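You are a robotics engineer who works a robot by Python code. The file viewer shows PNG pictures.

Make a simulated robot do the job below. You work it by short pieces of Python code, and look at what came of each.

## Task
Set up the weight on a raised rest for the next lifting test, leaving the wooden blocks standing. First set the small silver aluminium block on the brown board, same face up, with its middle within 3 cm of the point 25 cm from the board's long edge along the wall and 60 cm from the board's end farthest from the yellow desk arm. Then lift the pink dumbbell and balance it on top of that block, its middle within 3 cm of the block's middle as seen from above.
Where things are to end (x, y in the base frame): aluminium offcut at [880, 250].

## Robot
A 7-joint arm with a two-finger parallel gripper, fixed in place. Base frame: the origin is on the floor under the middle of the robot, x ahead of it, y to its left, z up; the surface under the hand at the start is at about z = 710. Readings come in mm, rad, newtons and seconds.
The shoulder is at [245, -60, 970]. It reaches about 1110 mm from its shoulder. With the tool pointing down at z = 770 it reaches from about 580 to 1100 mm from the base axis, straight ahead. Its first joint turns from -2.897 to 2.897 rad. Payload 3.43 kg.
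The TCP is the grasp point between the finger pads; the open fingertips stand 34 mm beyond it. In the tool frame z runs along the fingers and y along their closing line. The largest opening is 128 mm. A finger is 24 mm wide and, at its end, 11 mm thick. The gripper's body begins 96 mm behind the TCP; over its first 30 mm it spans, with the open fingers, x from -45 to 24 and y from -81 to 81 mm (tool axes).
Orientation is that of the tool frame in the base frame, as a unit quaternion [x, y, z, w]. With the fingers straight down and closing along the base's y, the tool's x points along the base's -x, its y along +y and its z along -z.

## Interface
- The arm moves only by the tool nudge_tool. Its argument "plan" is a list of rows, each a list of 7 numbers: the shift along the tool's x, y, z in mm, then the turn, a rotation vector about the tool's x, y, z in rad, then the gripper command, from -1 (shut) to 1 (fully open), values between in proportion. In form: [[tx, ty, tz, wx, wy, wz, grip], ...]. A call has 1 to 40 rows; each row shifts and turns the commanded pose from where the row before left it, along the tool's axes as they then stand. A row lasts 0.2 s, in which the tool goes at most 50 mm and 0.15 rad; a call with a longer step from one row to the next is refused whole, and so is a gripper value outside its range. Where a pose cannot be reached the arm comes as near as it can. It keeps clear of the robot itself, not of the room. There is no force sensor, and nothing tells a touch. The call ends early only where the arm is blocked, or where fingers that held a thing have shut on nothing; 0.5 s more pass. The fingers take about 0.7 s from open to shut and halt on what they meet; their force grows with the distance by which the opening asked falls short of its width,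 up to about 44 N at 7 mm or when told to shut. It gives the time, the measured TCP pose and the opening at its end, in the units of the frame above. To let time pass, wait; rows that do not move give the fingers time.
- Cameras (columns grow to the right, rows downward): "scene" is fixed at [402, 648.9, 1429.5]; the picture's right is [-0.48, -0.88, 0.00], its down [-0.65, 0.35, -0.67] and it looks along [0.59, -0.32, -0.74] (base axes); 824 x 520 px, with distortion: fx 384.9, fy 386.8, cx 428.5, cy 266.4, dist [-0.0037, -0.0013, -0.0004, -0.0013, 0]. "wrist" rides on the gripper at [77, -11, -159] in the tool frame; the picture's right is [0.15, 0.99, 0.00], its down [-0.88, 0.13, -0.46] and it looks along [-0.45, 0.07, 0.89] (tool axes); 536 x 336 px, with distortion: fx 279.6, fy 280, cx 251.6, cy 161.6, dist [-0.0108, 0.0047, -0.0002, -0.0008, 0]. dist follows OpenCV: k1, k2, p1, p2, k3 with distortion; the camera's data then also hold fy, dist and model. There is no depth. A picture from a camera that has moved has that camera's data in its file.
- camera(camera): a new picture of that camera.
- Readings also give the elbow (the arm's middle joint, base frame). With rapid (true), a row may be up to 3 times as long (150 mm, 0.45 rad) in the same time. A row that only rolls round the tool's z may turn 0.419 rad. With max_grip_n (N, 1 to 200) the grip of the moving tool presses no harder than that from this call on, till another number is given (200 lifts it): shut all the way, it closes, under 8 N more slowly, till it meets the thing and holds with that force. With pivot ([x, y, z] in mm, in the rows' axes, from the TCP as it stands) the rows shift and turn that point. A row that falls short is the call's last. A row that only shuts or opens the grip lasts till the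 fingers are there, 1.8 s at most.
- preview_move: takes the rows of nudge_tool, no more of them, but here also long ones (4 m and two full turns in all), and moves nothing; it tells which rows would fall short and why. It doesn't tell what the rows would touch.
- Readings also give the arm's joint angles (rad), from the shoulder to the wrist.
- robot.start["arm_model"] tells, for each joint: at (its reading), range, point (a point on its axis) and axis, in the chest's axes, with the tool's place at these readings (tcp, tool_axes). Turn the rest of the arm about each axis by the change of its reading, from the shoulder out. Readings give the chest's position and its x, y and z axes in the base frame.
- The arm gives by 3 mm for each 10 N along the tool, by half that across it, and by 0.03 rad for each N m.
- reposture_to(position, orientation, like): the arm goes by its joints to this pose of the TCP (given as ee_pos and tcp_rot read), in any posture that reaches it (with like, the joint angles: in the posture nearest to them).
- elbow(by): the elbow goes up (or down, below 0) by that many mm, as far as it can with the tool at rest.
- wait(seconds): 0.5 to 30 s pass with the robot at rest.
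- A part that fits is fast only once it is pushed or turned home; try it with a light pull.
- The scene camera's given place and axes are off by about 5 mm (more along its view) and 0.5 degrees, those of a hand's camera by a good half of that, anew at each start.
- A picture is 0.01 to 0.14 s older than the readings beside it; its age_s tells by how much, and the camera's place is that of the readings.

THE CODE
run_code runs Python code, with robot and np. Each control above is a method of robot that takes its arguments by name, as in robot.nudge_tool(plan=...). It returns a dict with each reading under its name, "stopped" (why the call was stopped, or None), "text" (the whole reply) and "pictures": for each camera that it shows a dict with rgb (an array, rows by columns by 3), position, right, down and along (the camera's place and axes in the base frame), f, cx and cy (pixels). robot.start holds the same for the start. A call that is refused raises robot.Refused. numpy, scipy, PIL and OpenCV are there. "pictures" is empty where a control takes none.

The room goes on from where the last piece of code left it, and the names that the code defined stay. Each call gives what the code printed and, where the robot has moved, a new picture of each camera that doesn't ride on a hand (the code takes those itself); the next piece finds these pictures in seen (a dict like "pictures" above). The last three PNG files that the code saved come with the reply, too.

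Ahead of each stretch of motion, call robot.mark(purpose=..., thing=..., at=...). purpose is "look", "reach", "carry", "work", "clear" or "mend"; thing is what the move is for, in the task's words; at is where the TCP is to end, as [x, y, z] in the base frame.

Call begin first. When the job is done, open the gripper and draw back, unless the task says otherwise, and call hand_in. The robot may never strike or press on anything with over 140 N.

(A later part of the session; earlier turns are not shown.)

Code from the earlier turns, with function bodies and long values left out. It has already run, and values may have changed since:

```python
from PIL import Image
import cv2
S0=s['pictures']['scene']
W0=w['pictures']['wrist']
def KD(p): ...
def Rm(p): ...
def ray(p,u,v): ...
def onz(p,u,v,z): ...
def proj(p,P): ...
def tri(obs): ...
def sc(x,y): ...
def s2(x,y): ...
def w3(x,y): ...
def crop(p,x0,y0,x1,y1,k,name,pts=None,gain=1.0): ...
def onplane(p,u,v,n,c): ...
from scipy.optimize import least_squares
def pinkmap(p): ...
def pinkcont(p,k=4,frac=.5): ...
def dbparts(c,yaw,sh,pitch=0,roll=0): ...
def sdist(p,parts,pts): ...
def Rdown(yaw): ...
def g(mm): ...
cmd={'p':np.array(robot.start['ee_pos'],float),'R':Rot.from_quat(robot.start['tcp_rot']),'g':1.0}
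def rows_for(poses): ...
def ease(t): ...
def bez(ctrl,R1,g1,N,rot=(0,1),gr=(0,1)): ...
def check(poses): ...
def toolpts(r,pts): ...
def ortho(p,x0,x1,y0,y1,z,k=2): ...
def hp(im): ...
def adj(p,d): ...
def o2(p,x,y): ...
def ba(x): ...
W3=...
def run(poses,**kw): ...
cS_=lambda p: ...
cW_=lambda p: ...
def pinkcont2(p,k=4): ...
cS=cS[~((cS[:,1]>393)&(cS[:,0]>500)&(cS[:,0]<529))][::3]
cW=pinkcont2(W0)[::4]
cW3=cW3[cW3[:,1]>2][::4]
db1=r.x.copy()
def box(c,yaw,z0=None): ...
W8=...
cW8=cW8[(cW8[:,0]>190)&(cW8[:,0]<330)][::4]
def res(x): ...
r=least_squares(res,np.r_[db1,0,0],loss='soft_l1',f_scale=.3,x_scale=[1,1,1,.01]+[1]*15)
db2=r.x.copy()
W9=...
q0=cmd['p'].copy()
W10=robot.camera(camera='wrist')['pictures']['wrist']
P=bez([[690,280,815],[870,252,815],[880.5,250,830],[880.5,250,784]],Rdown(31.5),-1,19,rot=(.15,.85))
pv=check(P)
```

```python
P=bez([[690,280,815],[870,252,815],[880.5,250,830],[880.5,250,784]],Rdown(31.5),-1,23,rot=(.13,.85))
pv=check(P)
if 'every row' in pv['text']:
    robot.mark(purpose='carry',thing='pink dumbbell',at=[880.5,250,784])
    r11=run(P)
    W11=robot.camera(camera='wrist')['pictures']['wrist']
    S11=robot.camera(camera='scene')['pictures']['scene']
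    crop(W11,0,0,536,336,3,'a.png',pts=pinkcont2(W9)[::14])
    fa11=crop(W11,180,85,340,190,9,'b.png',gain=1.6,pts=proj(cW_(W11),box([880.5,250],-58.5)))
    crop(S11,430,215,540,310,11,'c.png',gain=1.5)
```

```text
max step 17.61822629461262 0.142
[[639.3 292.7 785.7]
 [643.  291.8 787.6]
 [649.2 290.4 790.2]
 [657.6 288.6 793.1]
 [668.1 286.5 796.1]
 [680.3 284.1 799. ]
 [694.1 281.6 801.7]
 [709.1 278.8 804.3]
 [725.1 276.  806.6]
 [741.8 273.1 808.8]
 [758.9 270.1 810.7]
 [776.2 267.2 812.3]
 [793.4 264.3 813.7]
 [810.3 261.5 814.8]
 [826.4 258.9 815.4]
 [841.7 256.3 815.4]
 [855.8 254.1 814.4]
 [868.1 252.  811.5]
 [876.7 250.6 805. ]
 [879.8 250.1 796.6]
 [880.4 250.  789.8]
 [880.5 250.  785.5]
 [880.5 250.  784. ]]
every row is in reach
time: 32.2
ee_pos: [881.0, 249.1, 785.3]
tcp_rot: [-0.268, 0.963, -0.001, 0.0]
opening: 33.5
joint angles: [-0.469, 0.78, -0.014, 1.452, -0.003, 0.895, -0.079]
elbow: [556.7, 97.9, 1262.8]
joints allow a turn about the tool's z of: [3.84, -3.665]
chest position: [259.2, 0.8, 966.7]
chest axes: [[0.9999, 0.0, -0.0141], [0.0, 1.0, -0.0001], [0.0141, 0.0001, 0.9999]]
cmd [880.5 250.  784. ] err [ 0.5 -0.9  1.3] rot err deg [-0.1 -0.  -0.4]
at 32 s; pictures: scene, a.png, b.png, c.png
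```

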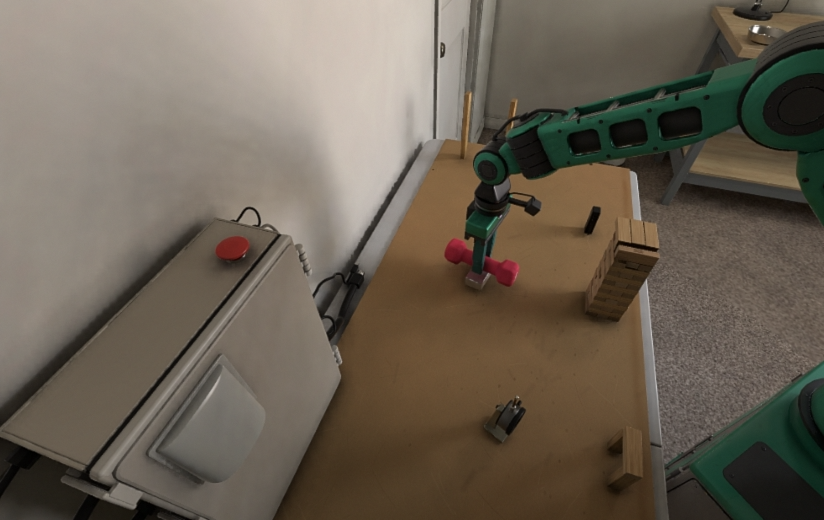

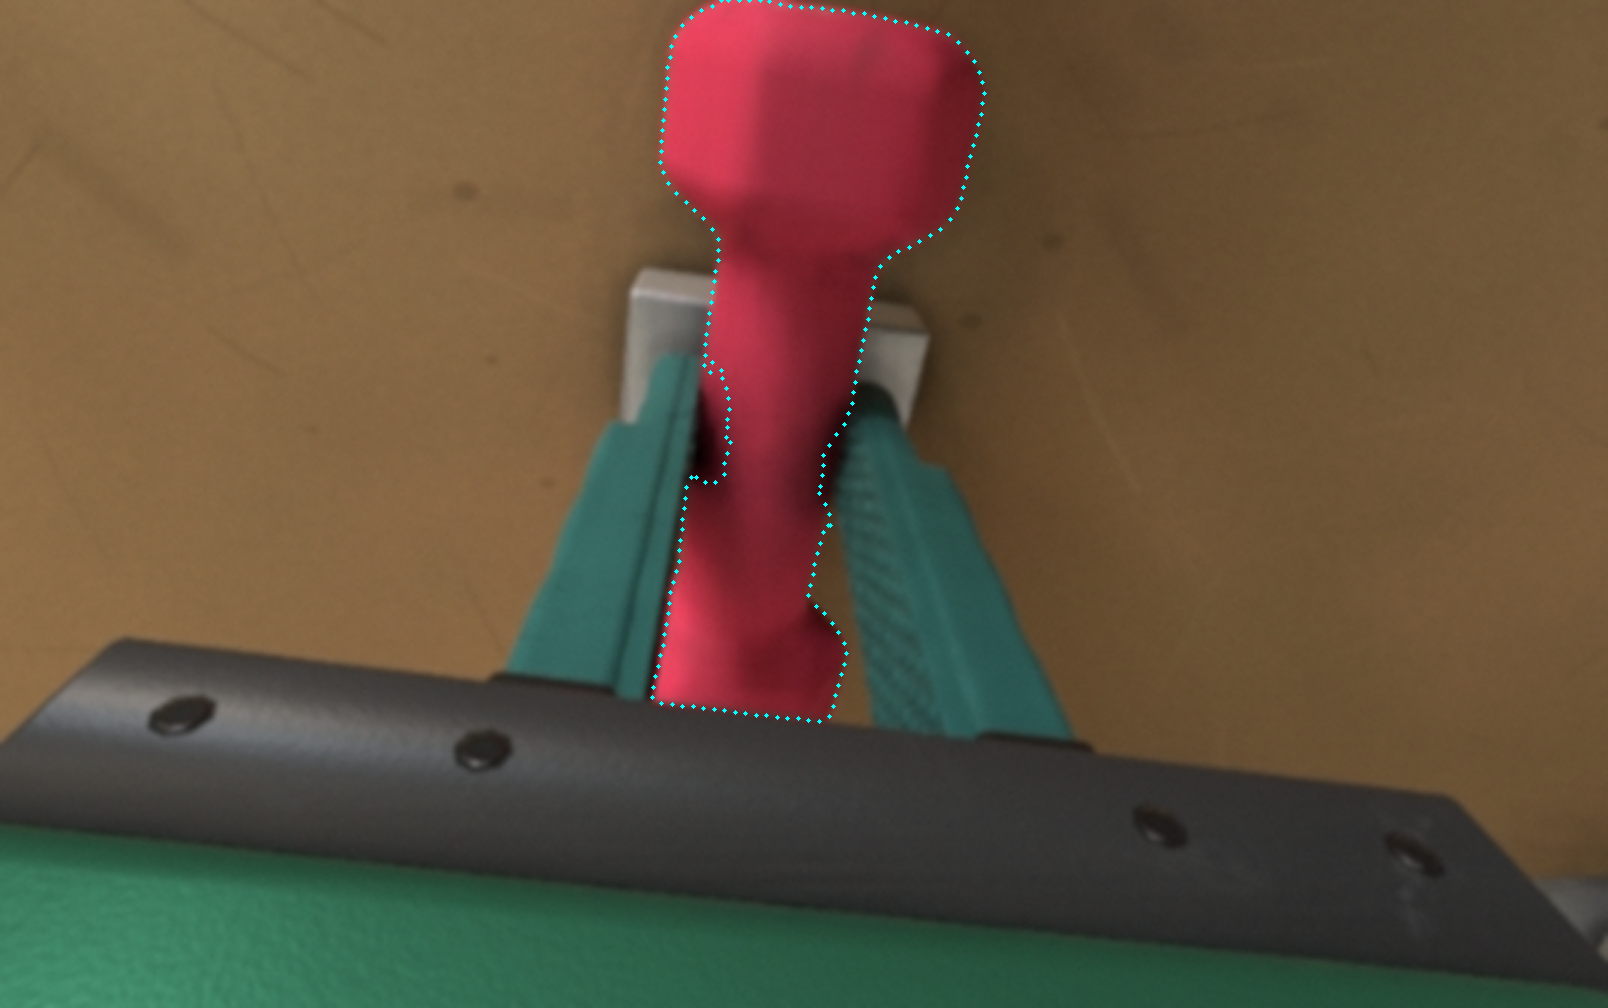

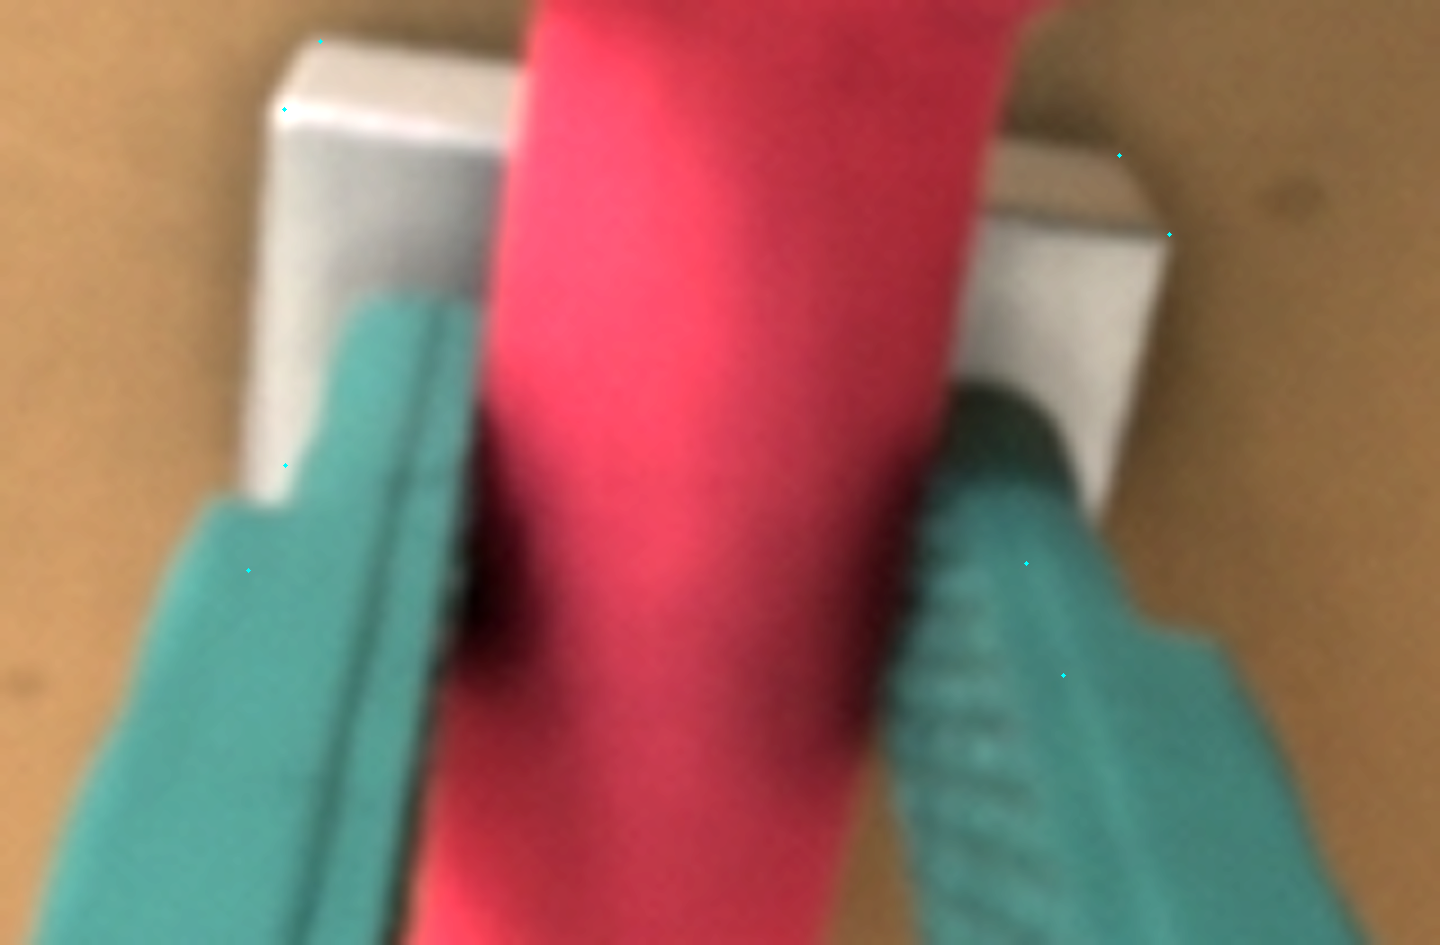

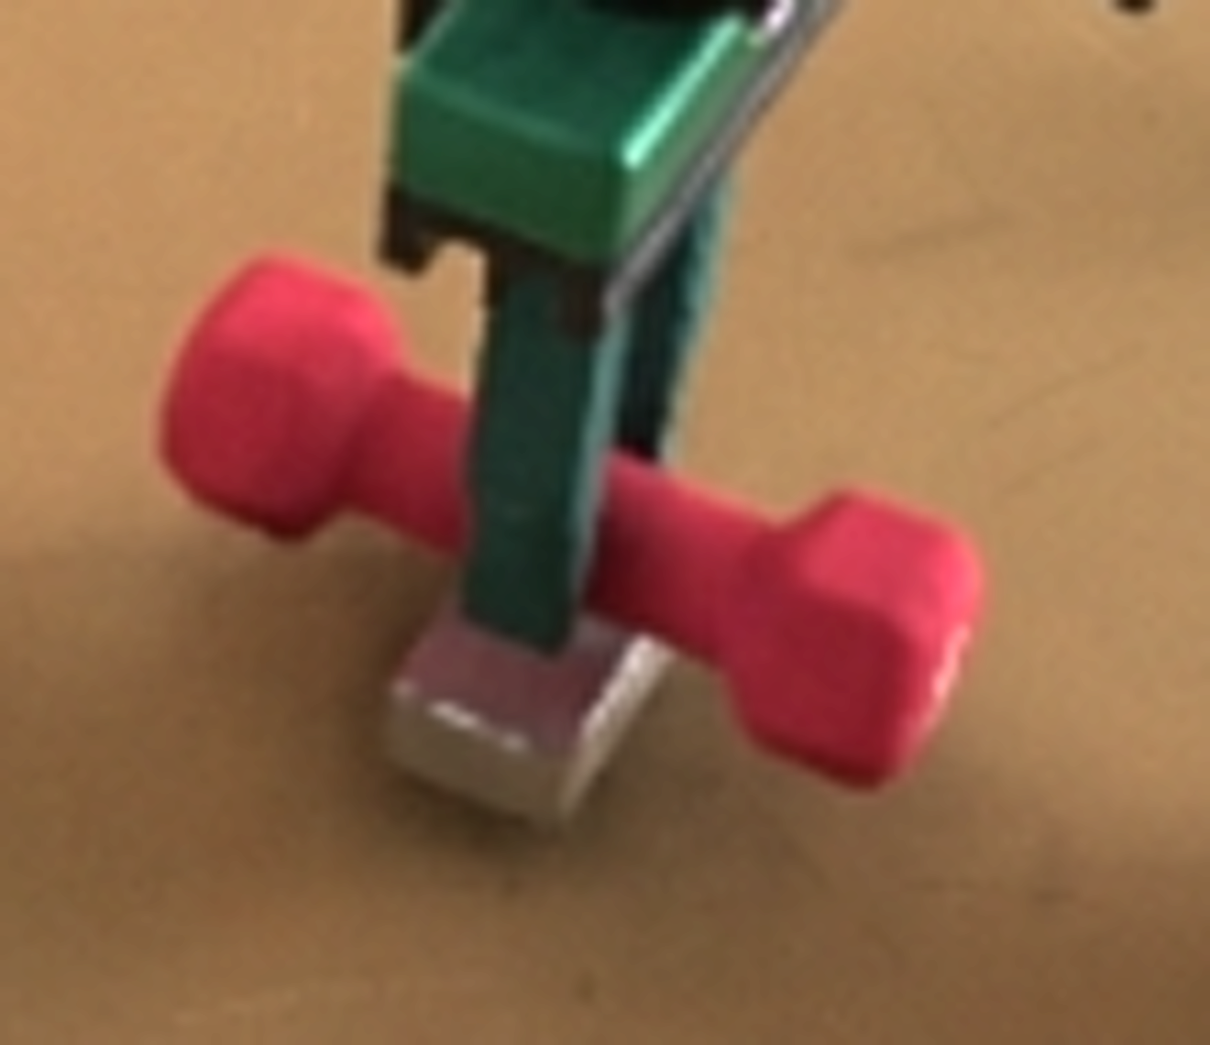

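```python
robot.mark(purpose='carry',thing='pink dumbbell',at=[880.8,249.5,772])
P=[(np.array([880.8,249.5,z]),Rdown(31.5),-1) for z in (781,778,776,774.5,773,772)]
r12=run(P)
W12=robot.camera(camera='wrist')['pictures']['wrist']
S12=robot.camera(camera='scene')['pictures']['scene']
crop(W12,0,0,536,336,3,'a.png',pts=pinkcont2(W9)[::14])
fa12=crop(W12,180,85,340,190,9,'b.png',gain=1.6,pts=proj(cW_(W12),box([880.5,250],-58.5)))
crop(S12,430,215,540,310,11,'c.png',gain=1.5)
from scipy.ndimage import map_coordinates
def hpi(p):
    a=p['rgb'].astype(np.float32).mean(2)+1;return cv2.GaussianBlur(a,(0,0),1.0)/cv2.GaussianBlur(a,(0,0),4)-1
def cammove(A,B,x0):
    a,b=hpi(A),hpi(B);Ac=cW_(A)
    U,V=np.meshgrid(np.arange(30,505),np.arange(12,190));m=(U<160)|(U>345)|((V<125)&(U<190))
    U,V=U[m],V[m];K,D=KD(A);xy=cv2.undistortPoints(np.c_[U,V].astype(float)[:,None],K,D)[:,0]
    d=np.c_[xy,np.ones(len(xy))]@Rm(Ac);X=Ac['position']+d*((709.5-Ac['position'][2])/d[:,2])[:,None]
    def f(x):
        uv=proj(adj(Ac,np.r_[0,0,0,x[3:]]),X-x[:3]);return (map_coordinates(b,uv.T[::-1],order=3,mode='nearest')-a[V,U])*100
    return least_squares(f,np.r_[x0,0,0,0]+1e-3,diff_step=None,jac=lambda x:np.array([(f(x+e)-f(x-e))/(2*e.sum()) for e in np.diag([.1,.1,.1,.02,.02,.02])]).T,max_nfev=25).x
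print(np.round(cammove(W11,W12,[0,0,-10]),2).tolist())
```

```text
time: 33.7
ee_pos: [880.6, 248.6, 774.1]
tcp_rot: [-0.268, 0.963, -0.001, 0.0]
opening: 33.5
joint angles: [-0.471, 0.796, -0.014, 1.457, -0.003, 0.876, -0.079]
elbow: [559.1, 98.1, 1261.1]
joints allow a turn about the tool's z of: [3.84, -3.665]
chest position: [259.2, 0.8, 966.7]
chest axes: [[0.9999, 0.0, -0.0141], [0.0, 1.0, -0.0001], [0.0141, 0.0001, 0.9999]]
cmd [880.8 249.5 772. ] err [-0.2 -0.9  2.1] rot err deg [-0.1 -0.  -0.4]
[-0.43, 0.51, -11.89, 0.05, 0.03, 0.0]
at 34 s; pictures: scene, a.png, b.png, c.png
```

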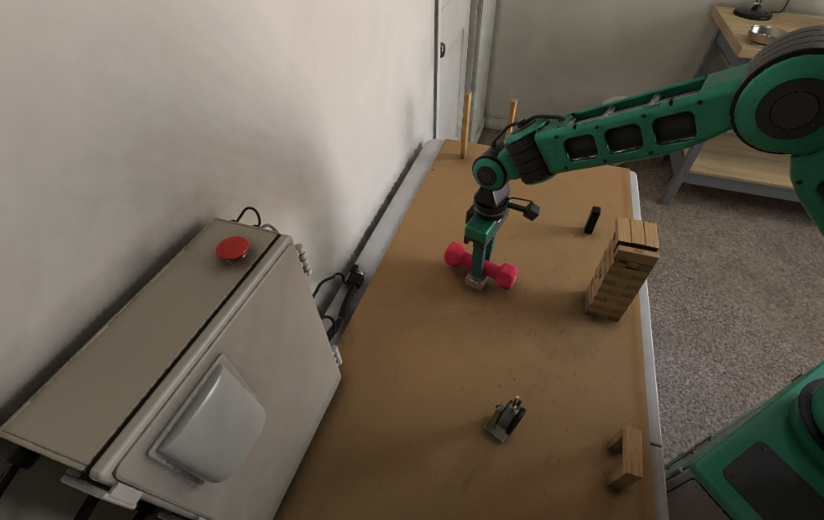

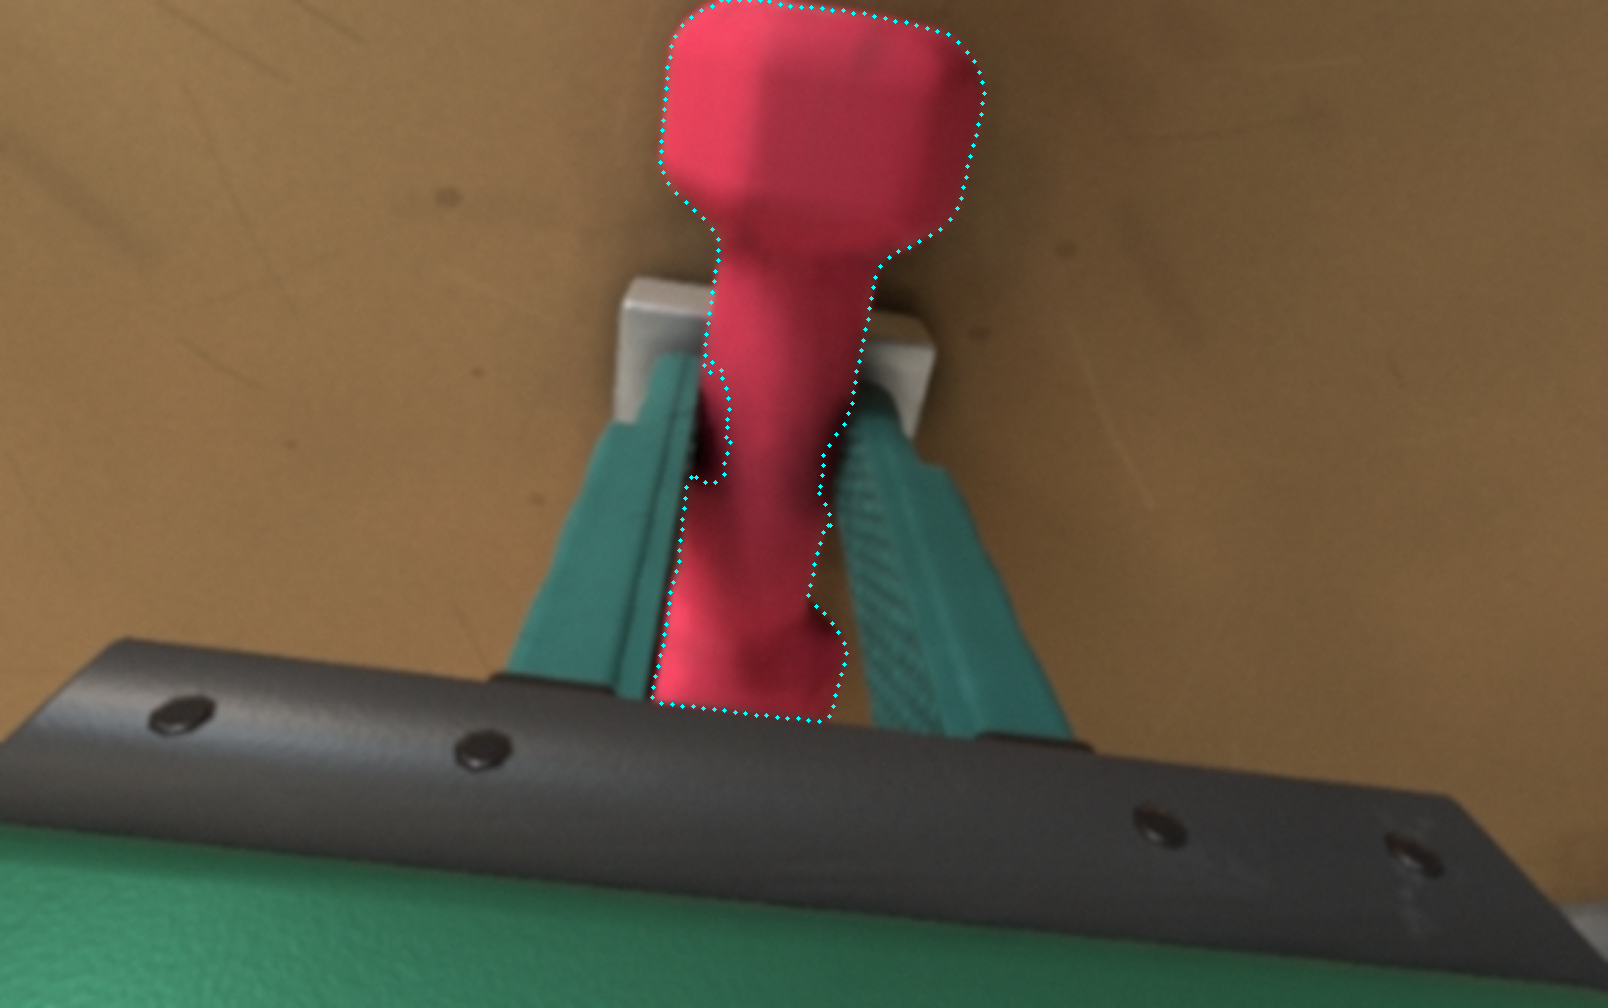

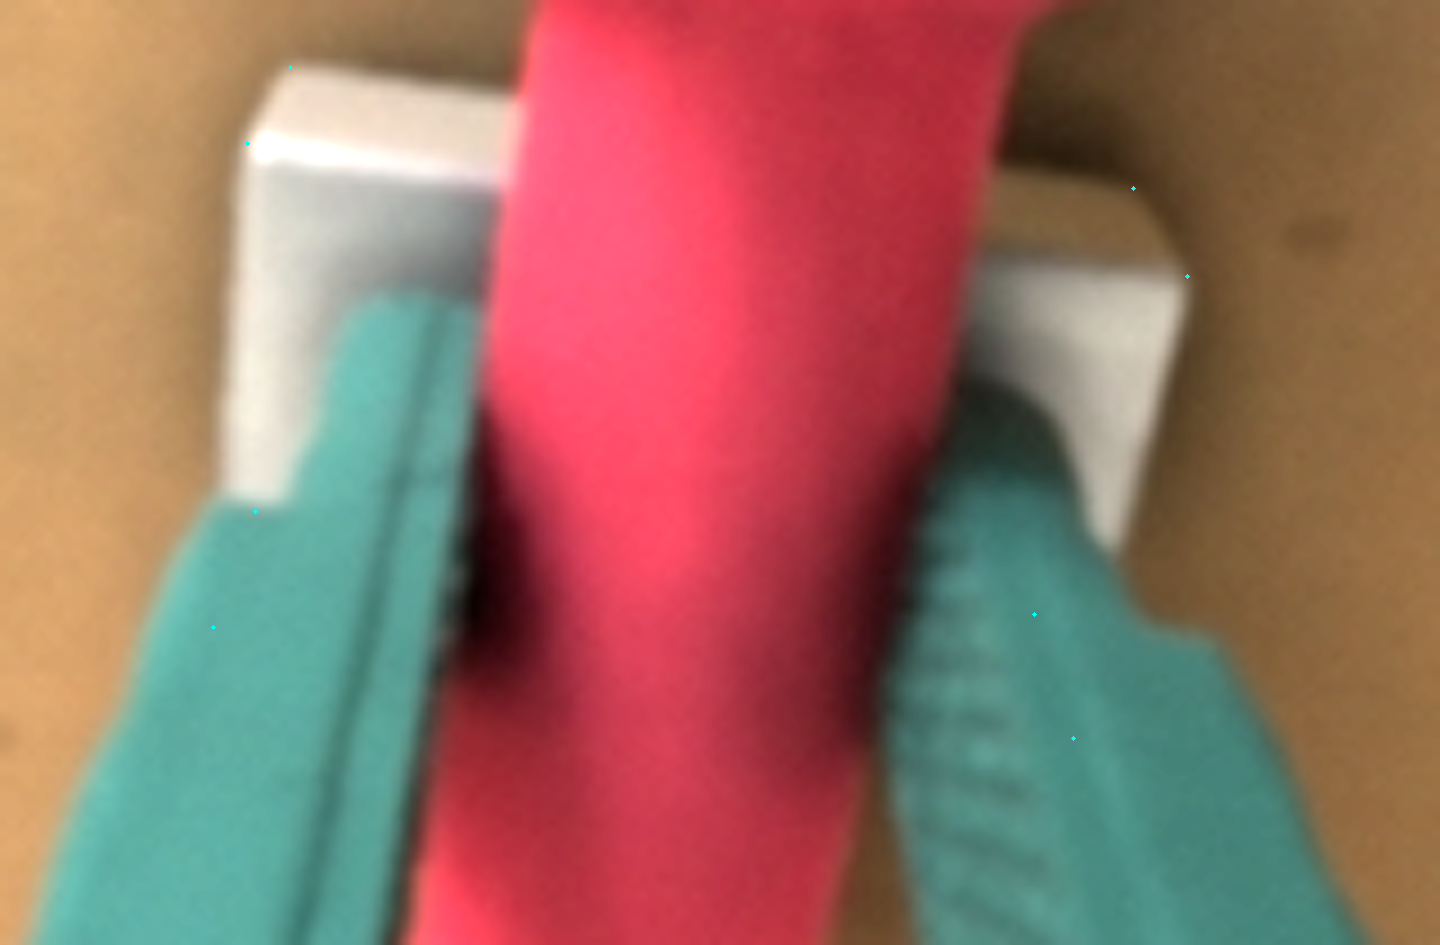

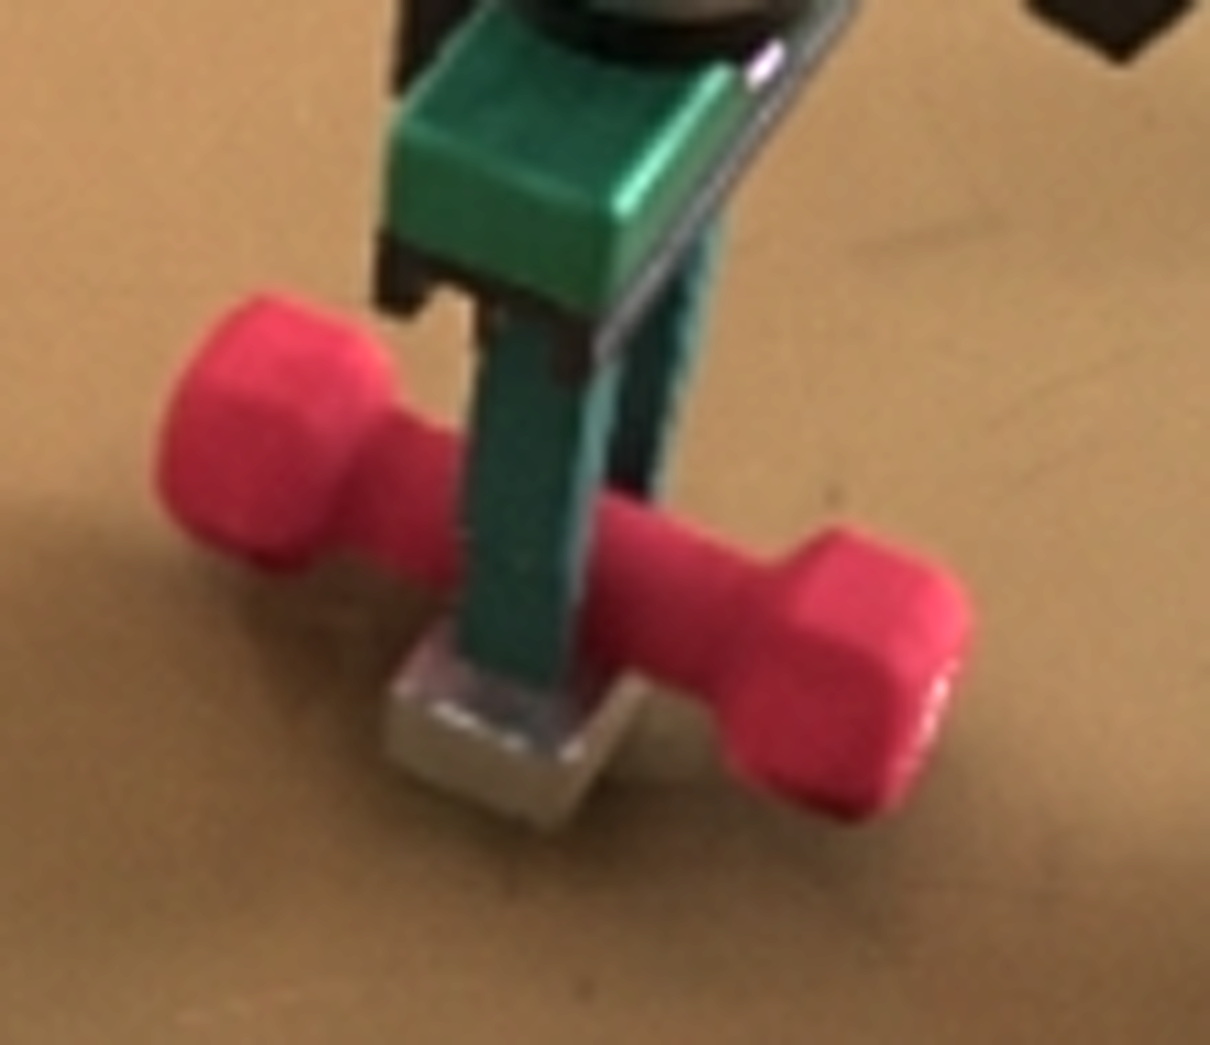

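```python
robot.mark(purpose='carry',thing='pink dumbbell',at=[880.8,249.5,770])
r13=run([(np.array([880.8,249.5,z]),Rdown(31.5),-1) for z in (771,770)])
W13=robot.camera(camera='wrist')['pictures']['wrist']
print(np.round(cammove(W12,W13,[0,0,-1]),2).tolist())
print(np.round(cammove(W11,W13,[0,0,-13]),2).tolist())
fa13=crop(W13,180,85,340,190,9,'b.png',gain=1.6,pts=proj(cW_(W12),box([880.5,250],-58.5)))
d=np.clip(128+4*(W13['rgb'].astype(float)-W12['rgb']),0,255).astype(np.uint8)
Image.fromarray(d).resize((1072,672)).save('a.png')
```

```text
time: 34.3
ee_pos: [880.6, 248.7, 774.1]
tcp_rot: [-0.268, 0.963, -0.001, 0.0]
opening: 33.5
joint angles: [-0.471, 0.796, -0.014, 1.456, -0.003, 0.878, -0.079]
elbow: [559.1, 98.1, 1261.1]
joints allow a turn about the tool's z of: [3.84, -3.665]
chest position: [259.1, 0.8, 966.7]
chest axes: [[0.9999, 0.0, -0.014], [0.0, 1.0, -0.0001], [0.014, 0.0001, 0.9999]]
cmd [880.8 249.5 770. ] err [-0.2 -0.8  4.1] rot err deg [-0.1 -0.  -0.4]
[0.3, 0.19, 0.12, -0.11, -0.03, -0.0]
[-0.19, 0.8, -11.81, -0.05, 0.02, 0.01]
at 34 s; pictures: scene, b.png, a.png
```

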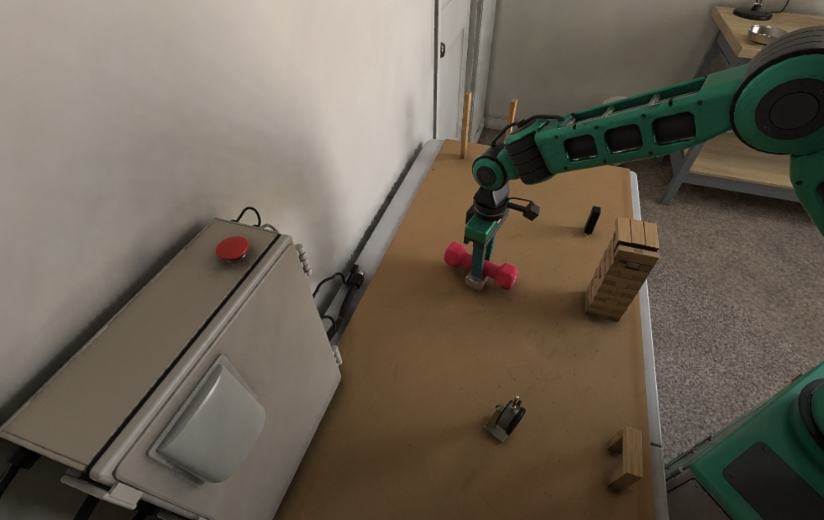

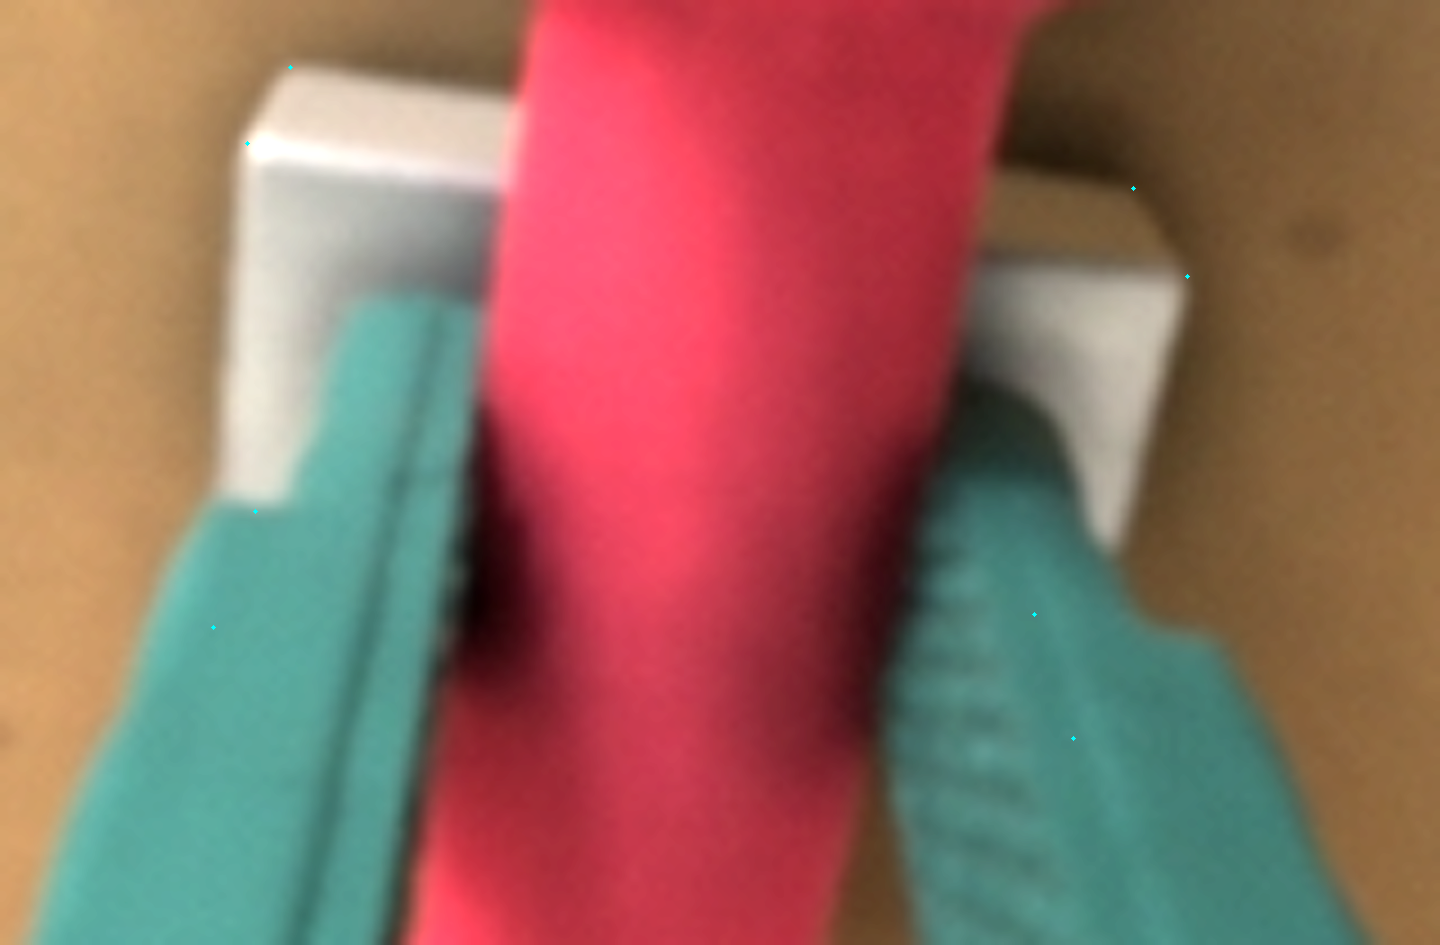

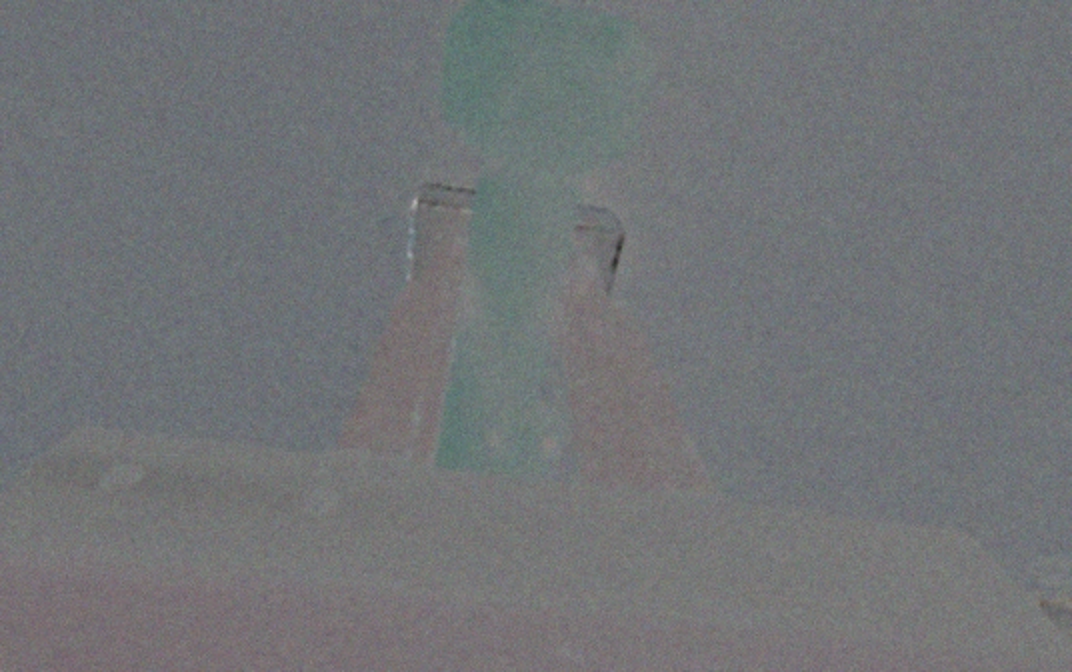

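```python
robot.mark(purpose='clear',thing='pink dumbbell',at=[880.8,249.5,770])
r14=run([(cmd['p'],cmd['R'],g(o)) for o in (30.5,34,37.5,42)])
W14=robot.camera(camera='wrist')['pictures']['wrist']
robot.wait(seconds=1.0)
W15=robot.camera(camera='wrist')['pictures']['wrist']
def headc(p):
    m=np.clip((pinkmap(p)[0:80,200:350]-10)/30,0,1);v,u=np.mgrid[0:80,200:350];return np.round([(m*u).sum()/m.sum(),(m*v).sum()/m.sum(),m.sum()],2).tolist()
for p in (W13,W14,W15): print(headc(p))
crop(W14,130,0,400,260,4,'a.png',pts=pinkcont2(W13)[::14])
crop(W15,130,0,400,260,4,'b.png',pts=pinkcont2(W14)[::14])
```

```text
time: 36.5
ee_pos: [880.9, 249.4, 772.4]
tcp_rot: [-0.27, 0.963, 0.0, 0.0]
opening: 42.5
joint angles: [-0.471, 0.798, -0.016, 1.457, -0.003, 0.874, -0.082]
elbow: [559.4, 99.9, 1258.9]
joints allow a turn about the tool's z of: [3.84, -3.665]
chest position: [259.0, 0.7, 966.7]
chest axes: [[0.9999, 0.0, -0.0138], [0.0, 1.0, 0.0], [0.0138, 0.0, 0.9999]]
cmd [880.8 249.5 770. ] err [ 0.1 -0.1  2.4] rot err deg [ 0.   0.  -0.2]
[271.96, 39.93, 7646.44]
[272.97, 40.01, 7702.76]
[272.99, 39.98, 7710.29]
at 38 s; pictures: scene, a.png, b.png
```

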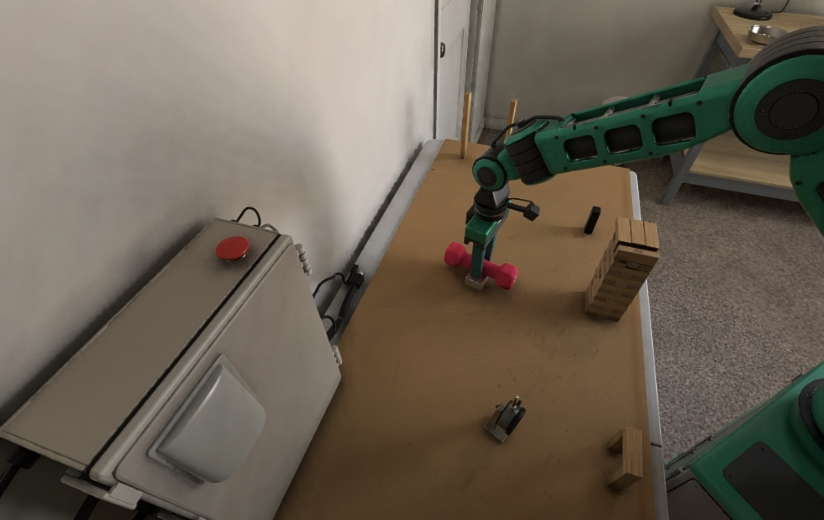

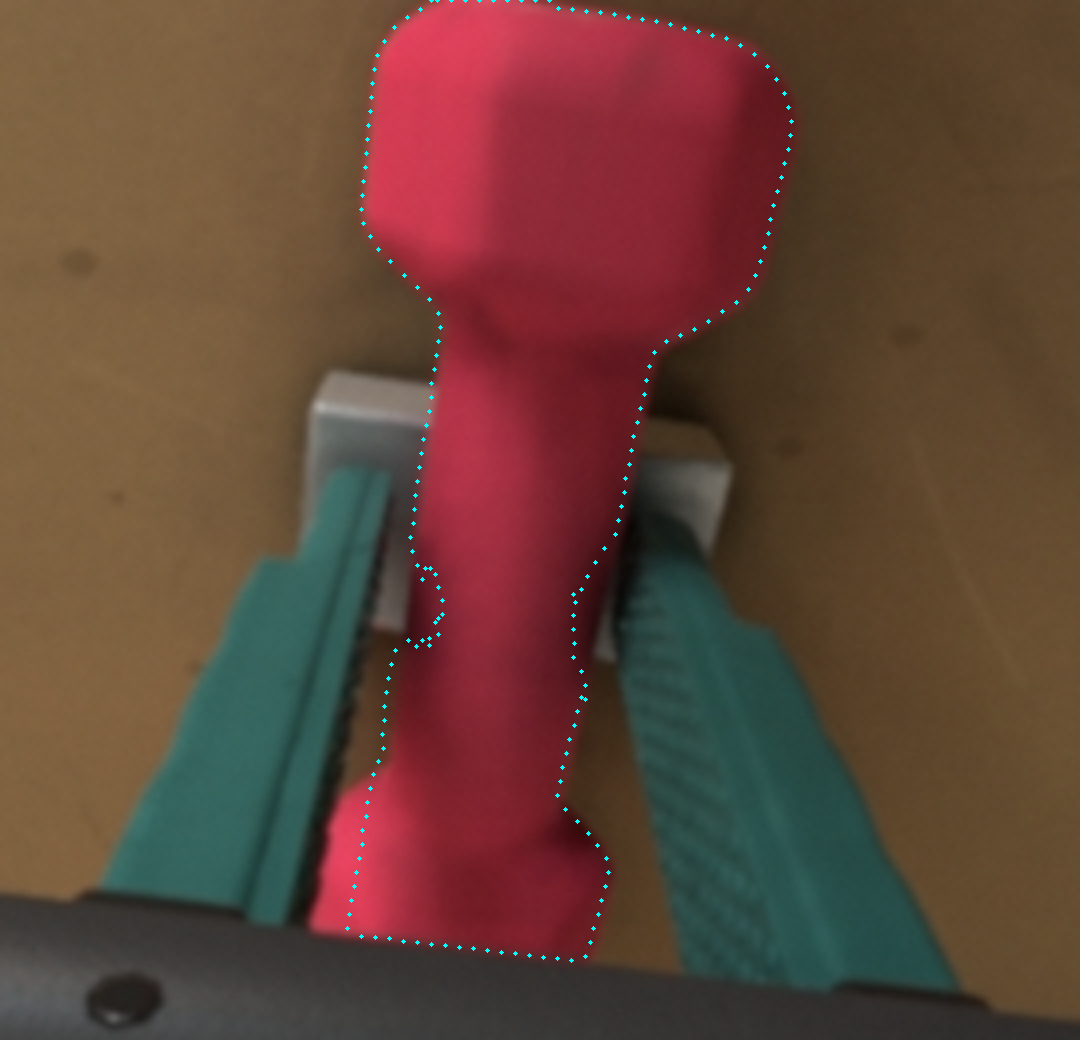

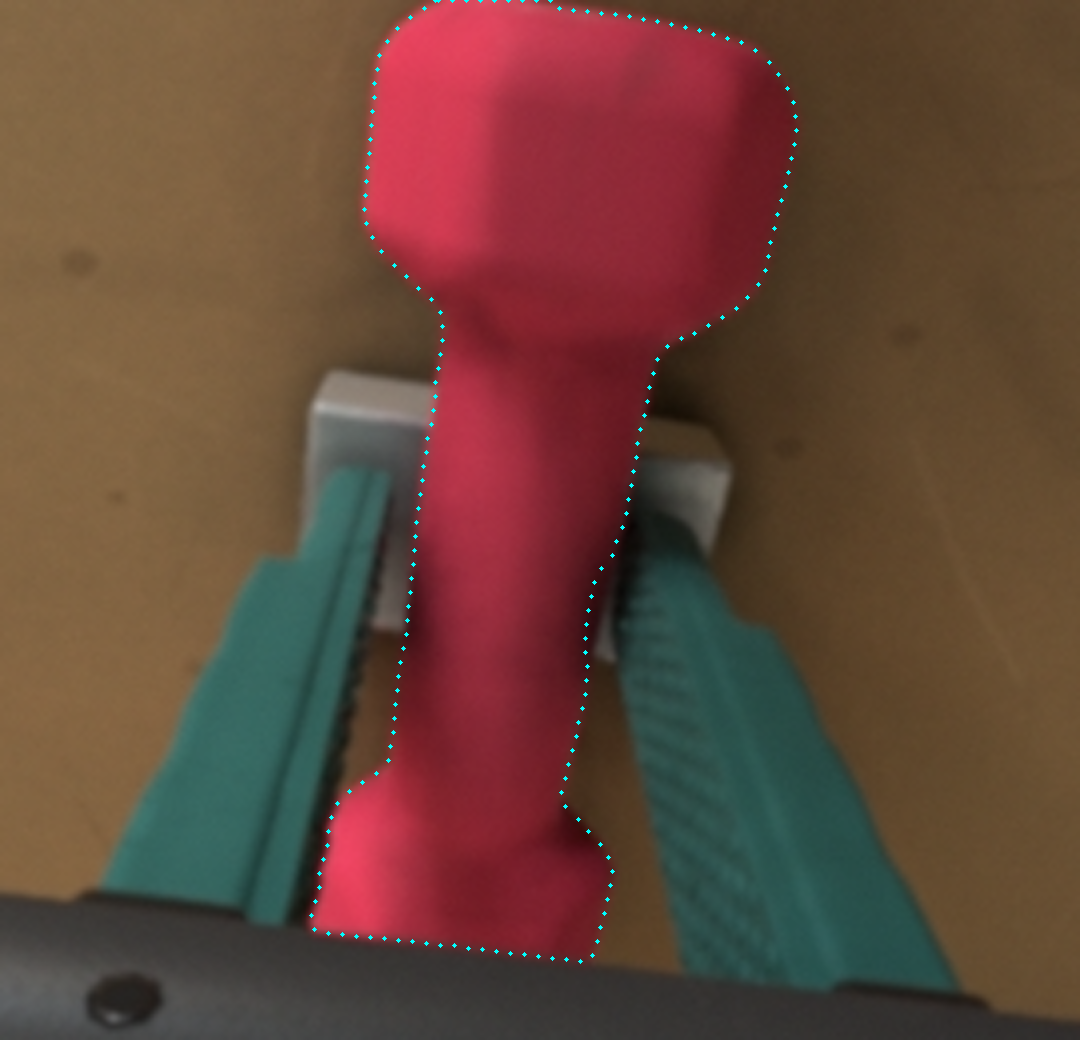

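```python
robot.mark(purpose='clear',thing='pink dumbbell',at=[880.8,249.5,915])
r16=run([(np.array([880.8,249.5,z]),cmd['R'],g(o)) for z,o in ((775,42),(780,54),(789,70),(804,90),(826,110),(854,128),(882,128),(904,128),(915,128))])
W16=robot.camera(camera='wrist')['pictures']['wrist']
robot.wait(seconds=4.0)
W17=robot.camera(camera='wrist')['pictures']['wrist'];S17=robot.camera(camera='scene')['pictures']['scene']
for p in (W16,W17):
    cc=pinkcont2(p)[::3];cs=pinkcont2(S17);cs=cs[cs[:,0]>400][::3]
    f=lambda x:np.r_[sdist(cW_(p),dbparts(x[:3],x[3],db2[4:12],x[4]),cc)-.2,sdist(cS_(S17),dbparts(x[:3],x[3],db2[4:12],x[4]),cs+x[5:7])-.2,x[5:7]*.7]
    x=least_squares(f,[880,250,752,.55,0,0,0],loss='soft_l1',f_scale=.3,x_scale=[1,1,1,.01,.01,1,1]).x
    print('dumbbell',np.round(x[:3],2).tolist(),'yaw,pitch',np.degrees(x[3:5]))
crop(W17,150,0,370,220,5,'a.png',gain=1.3,pts=proj(cW_(W17),box([880,250],-58.5)))
crop(S17,430,215,540,310,11,'b.png',gain=1.5)
Image.fromarray(np.hstack([S0['rgb'][70:,370:690],S17['rgb'][70:,370:690]])).resize((1600,1125),Image.LANCZOS).save('c.png')
A,B,Cc=[onz(cS_(S0),*s2(*q),709.5) for q in [(889,279),(680,690),(1259,338)]]
T=np.array([880.5,250,709.5])
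print('from wall edge',np.linalg.norm(np.cross(T-A,B-A))/np.linalg.norm(B-A),'from end',np.linalg.norm(np.cross(T-A,Cc-A))/np.linalg.norm(Cc-A))
```

```text
time: 39.8
ee_pos: [883.3, 247.8, 918.0]
tcp_rot: [-0.269, 0.963, 0.0, -0.001]
opening: 128.0
joint angles: [-0.469, 0.649, -0.014, 1.34, -0.005, 1.141, -0.084]
elbow: [520.8, 77.3, 1306.8]
joints allow a turn about the tool's z of: [4.014, -3.84]
chest position: [259.0, 0.7, 966.7]
chest axes: [[0.9999, 0.0, -0.0138], [0.0, 1.0, 0.0], [0.0138, 0.0, 0.9999]]
cmd [880.8 249.5 915. ] err [ 2.5 -1.7  3. ] rot err deg [-0.   0.1 -0.3]
dumbbell [880.74, 249.95, 752.43] yaw,pitch [31.3  0.9]
dumbbell [880.79, 249.88, 752.46] yaw,pitch [31.3  0.9]
from wall edge 245.08466446029112 from end 594.1736268710972
at 44 s; pictures: scene, a.png, b.png, c.png
```

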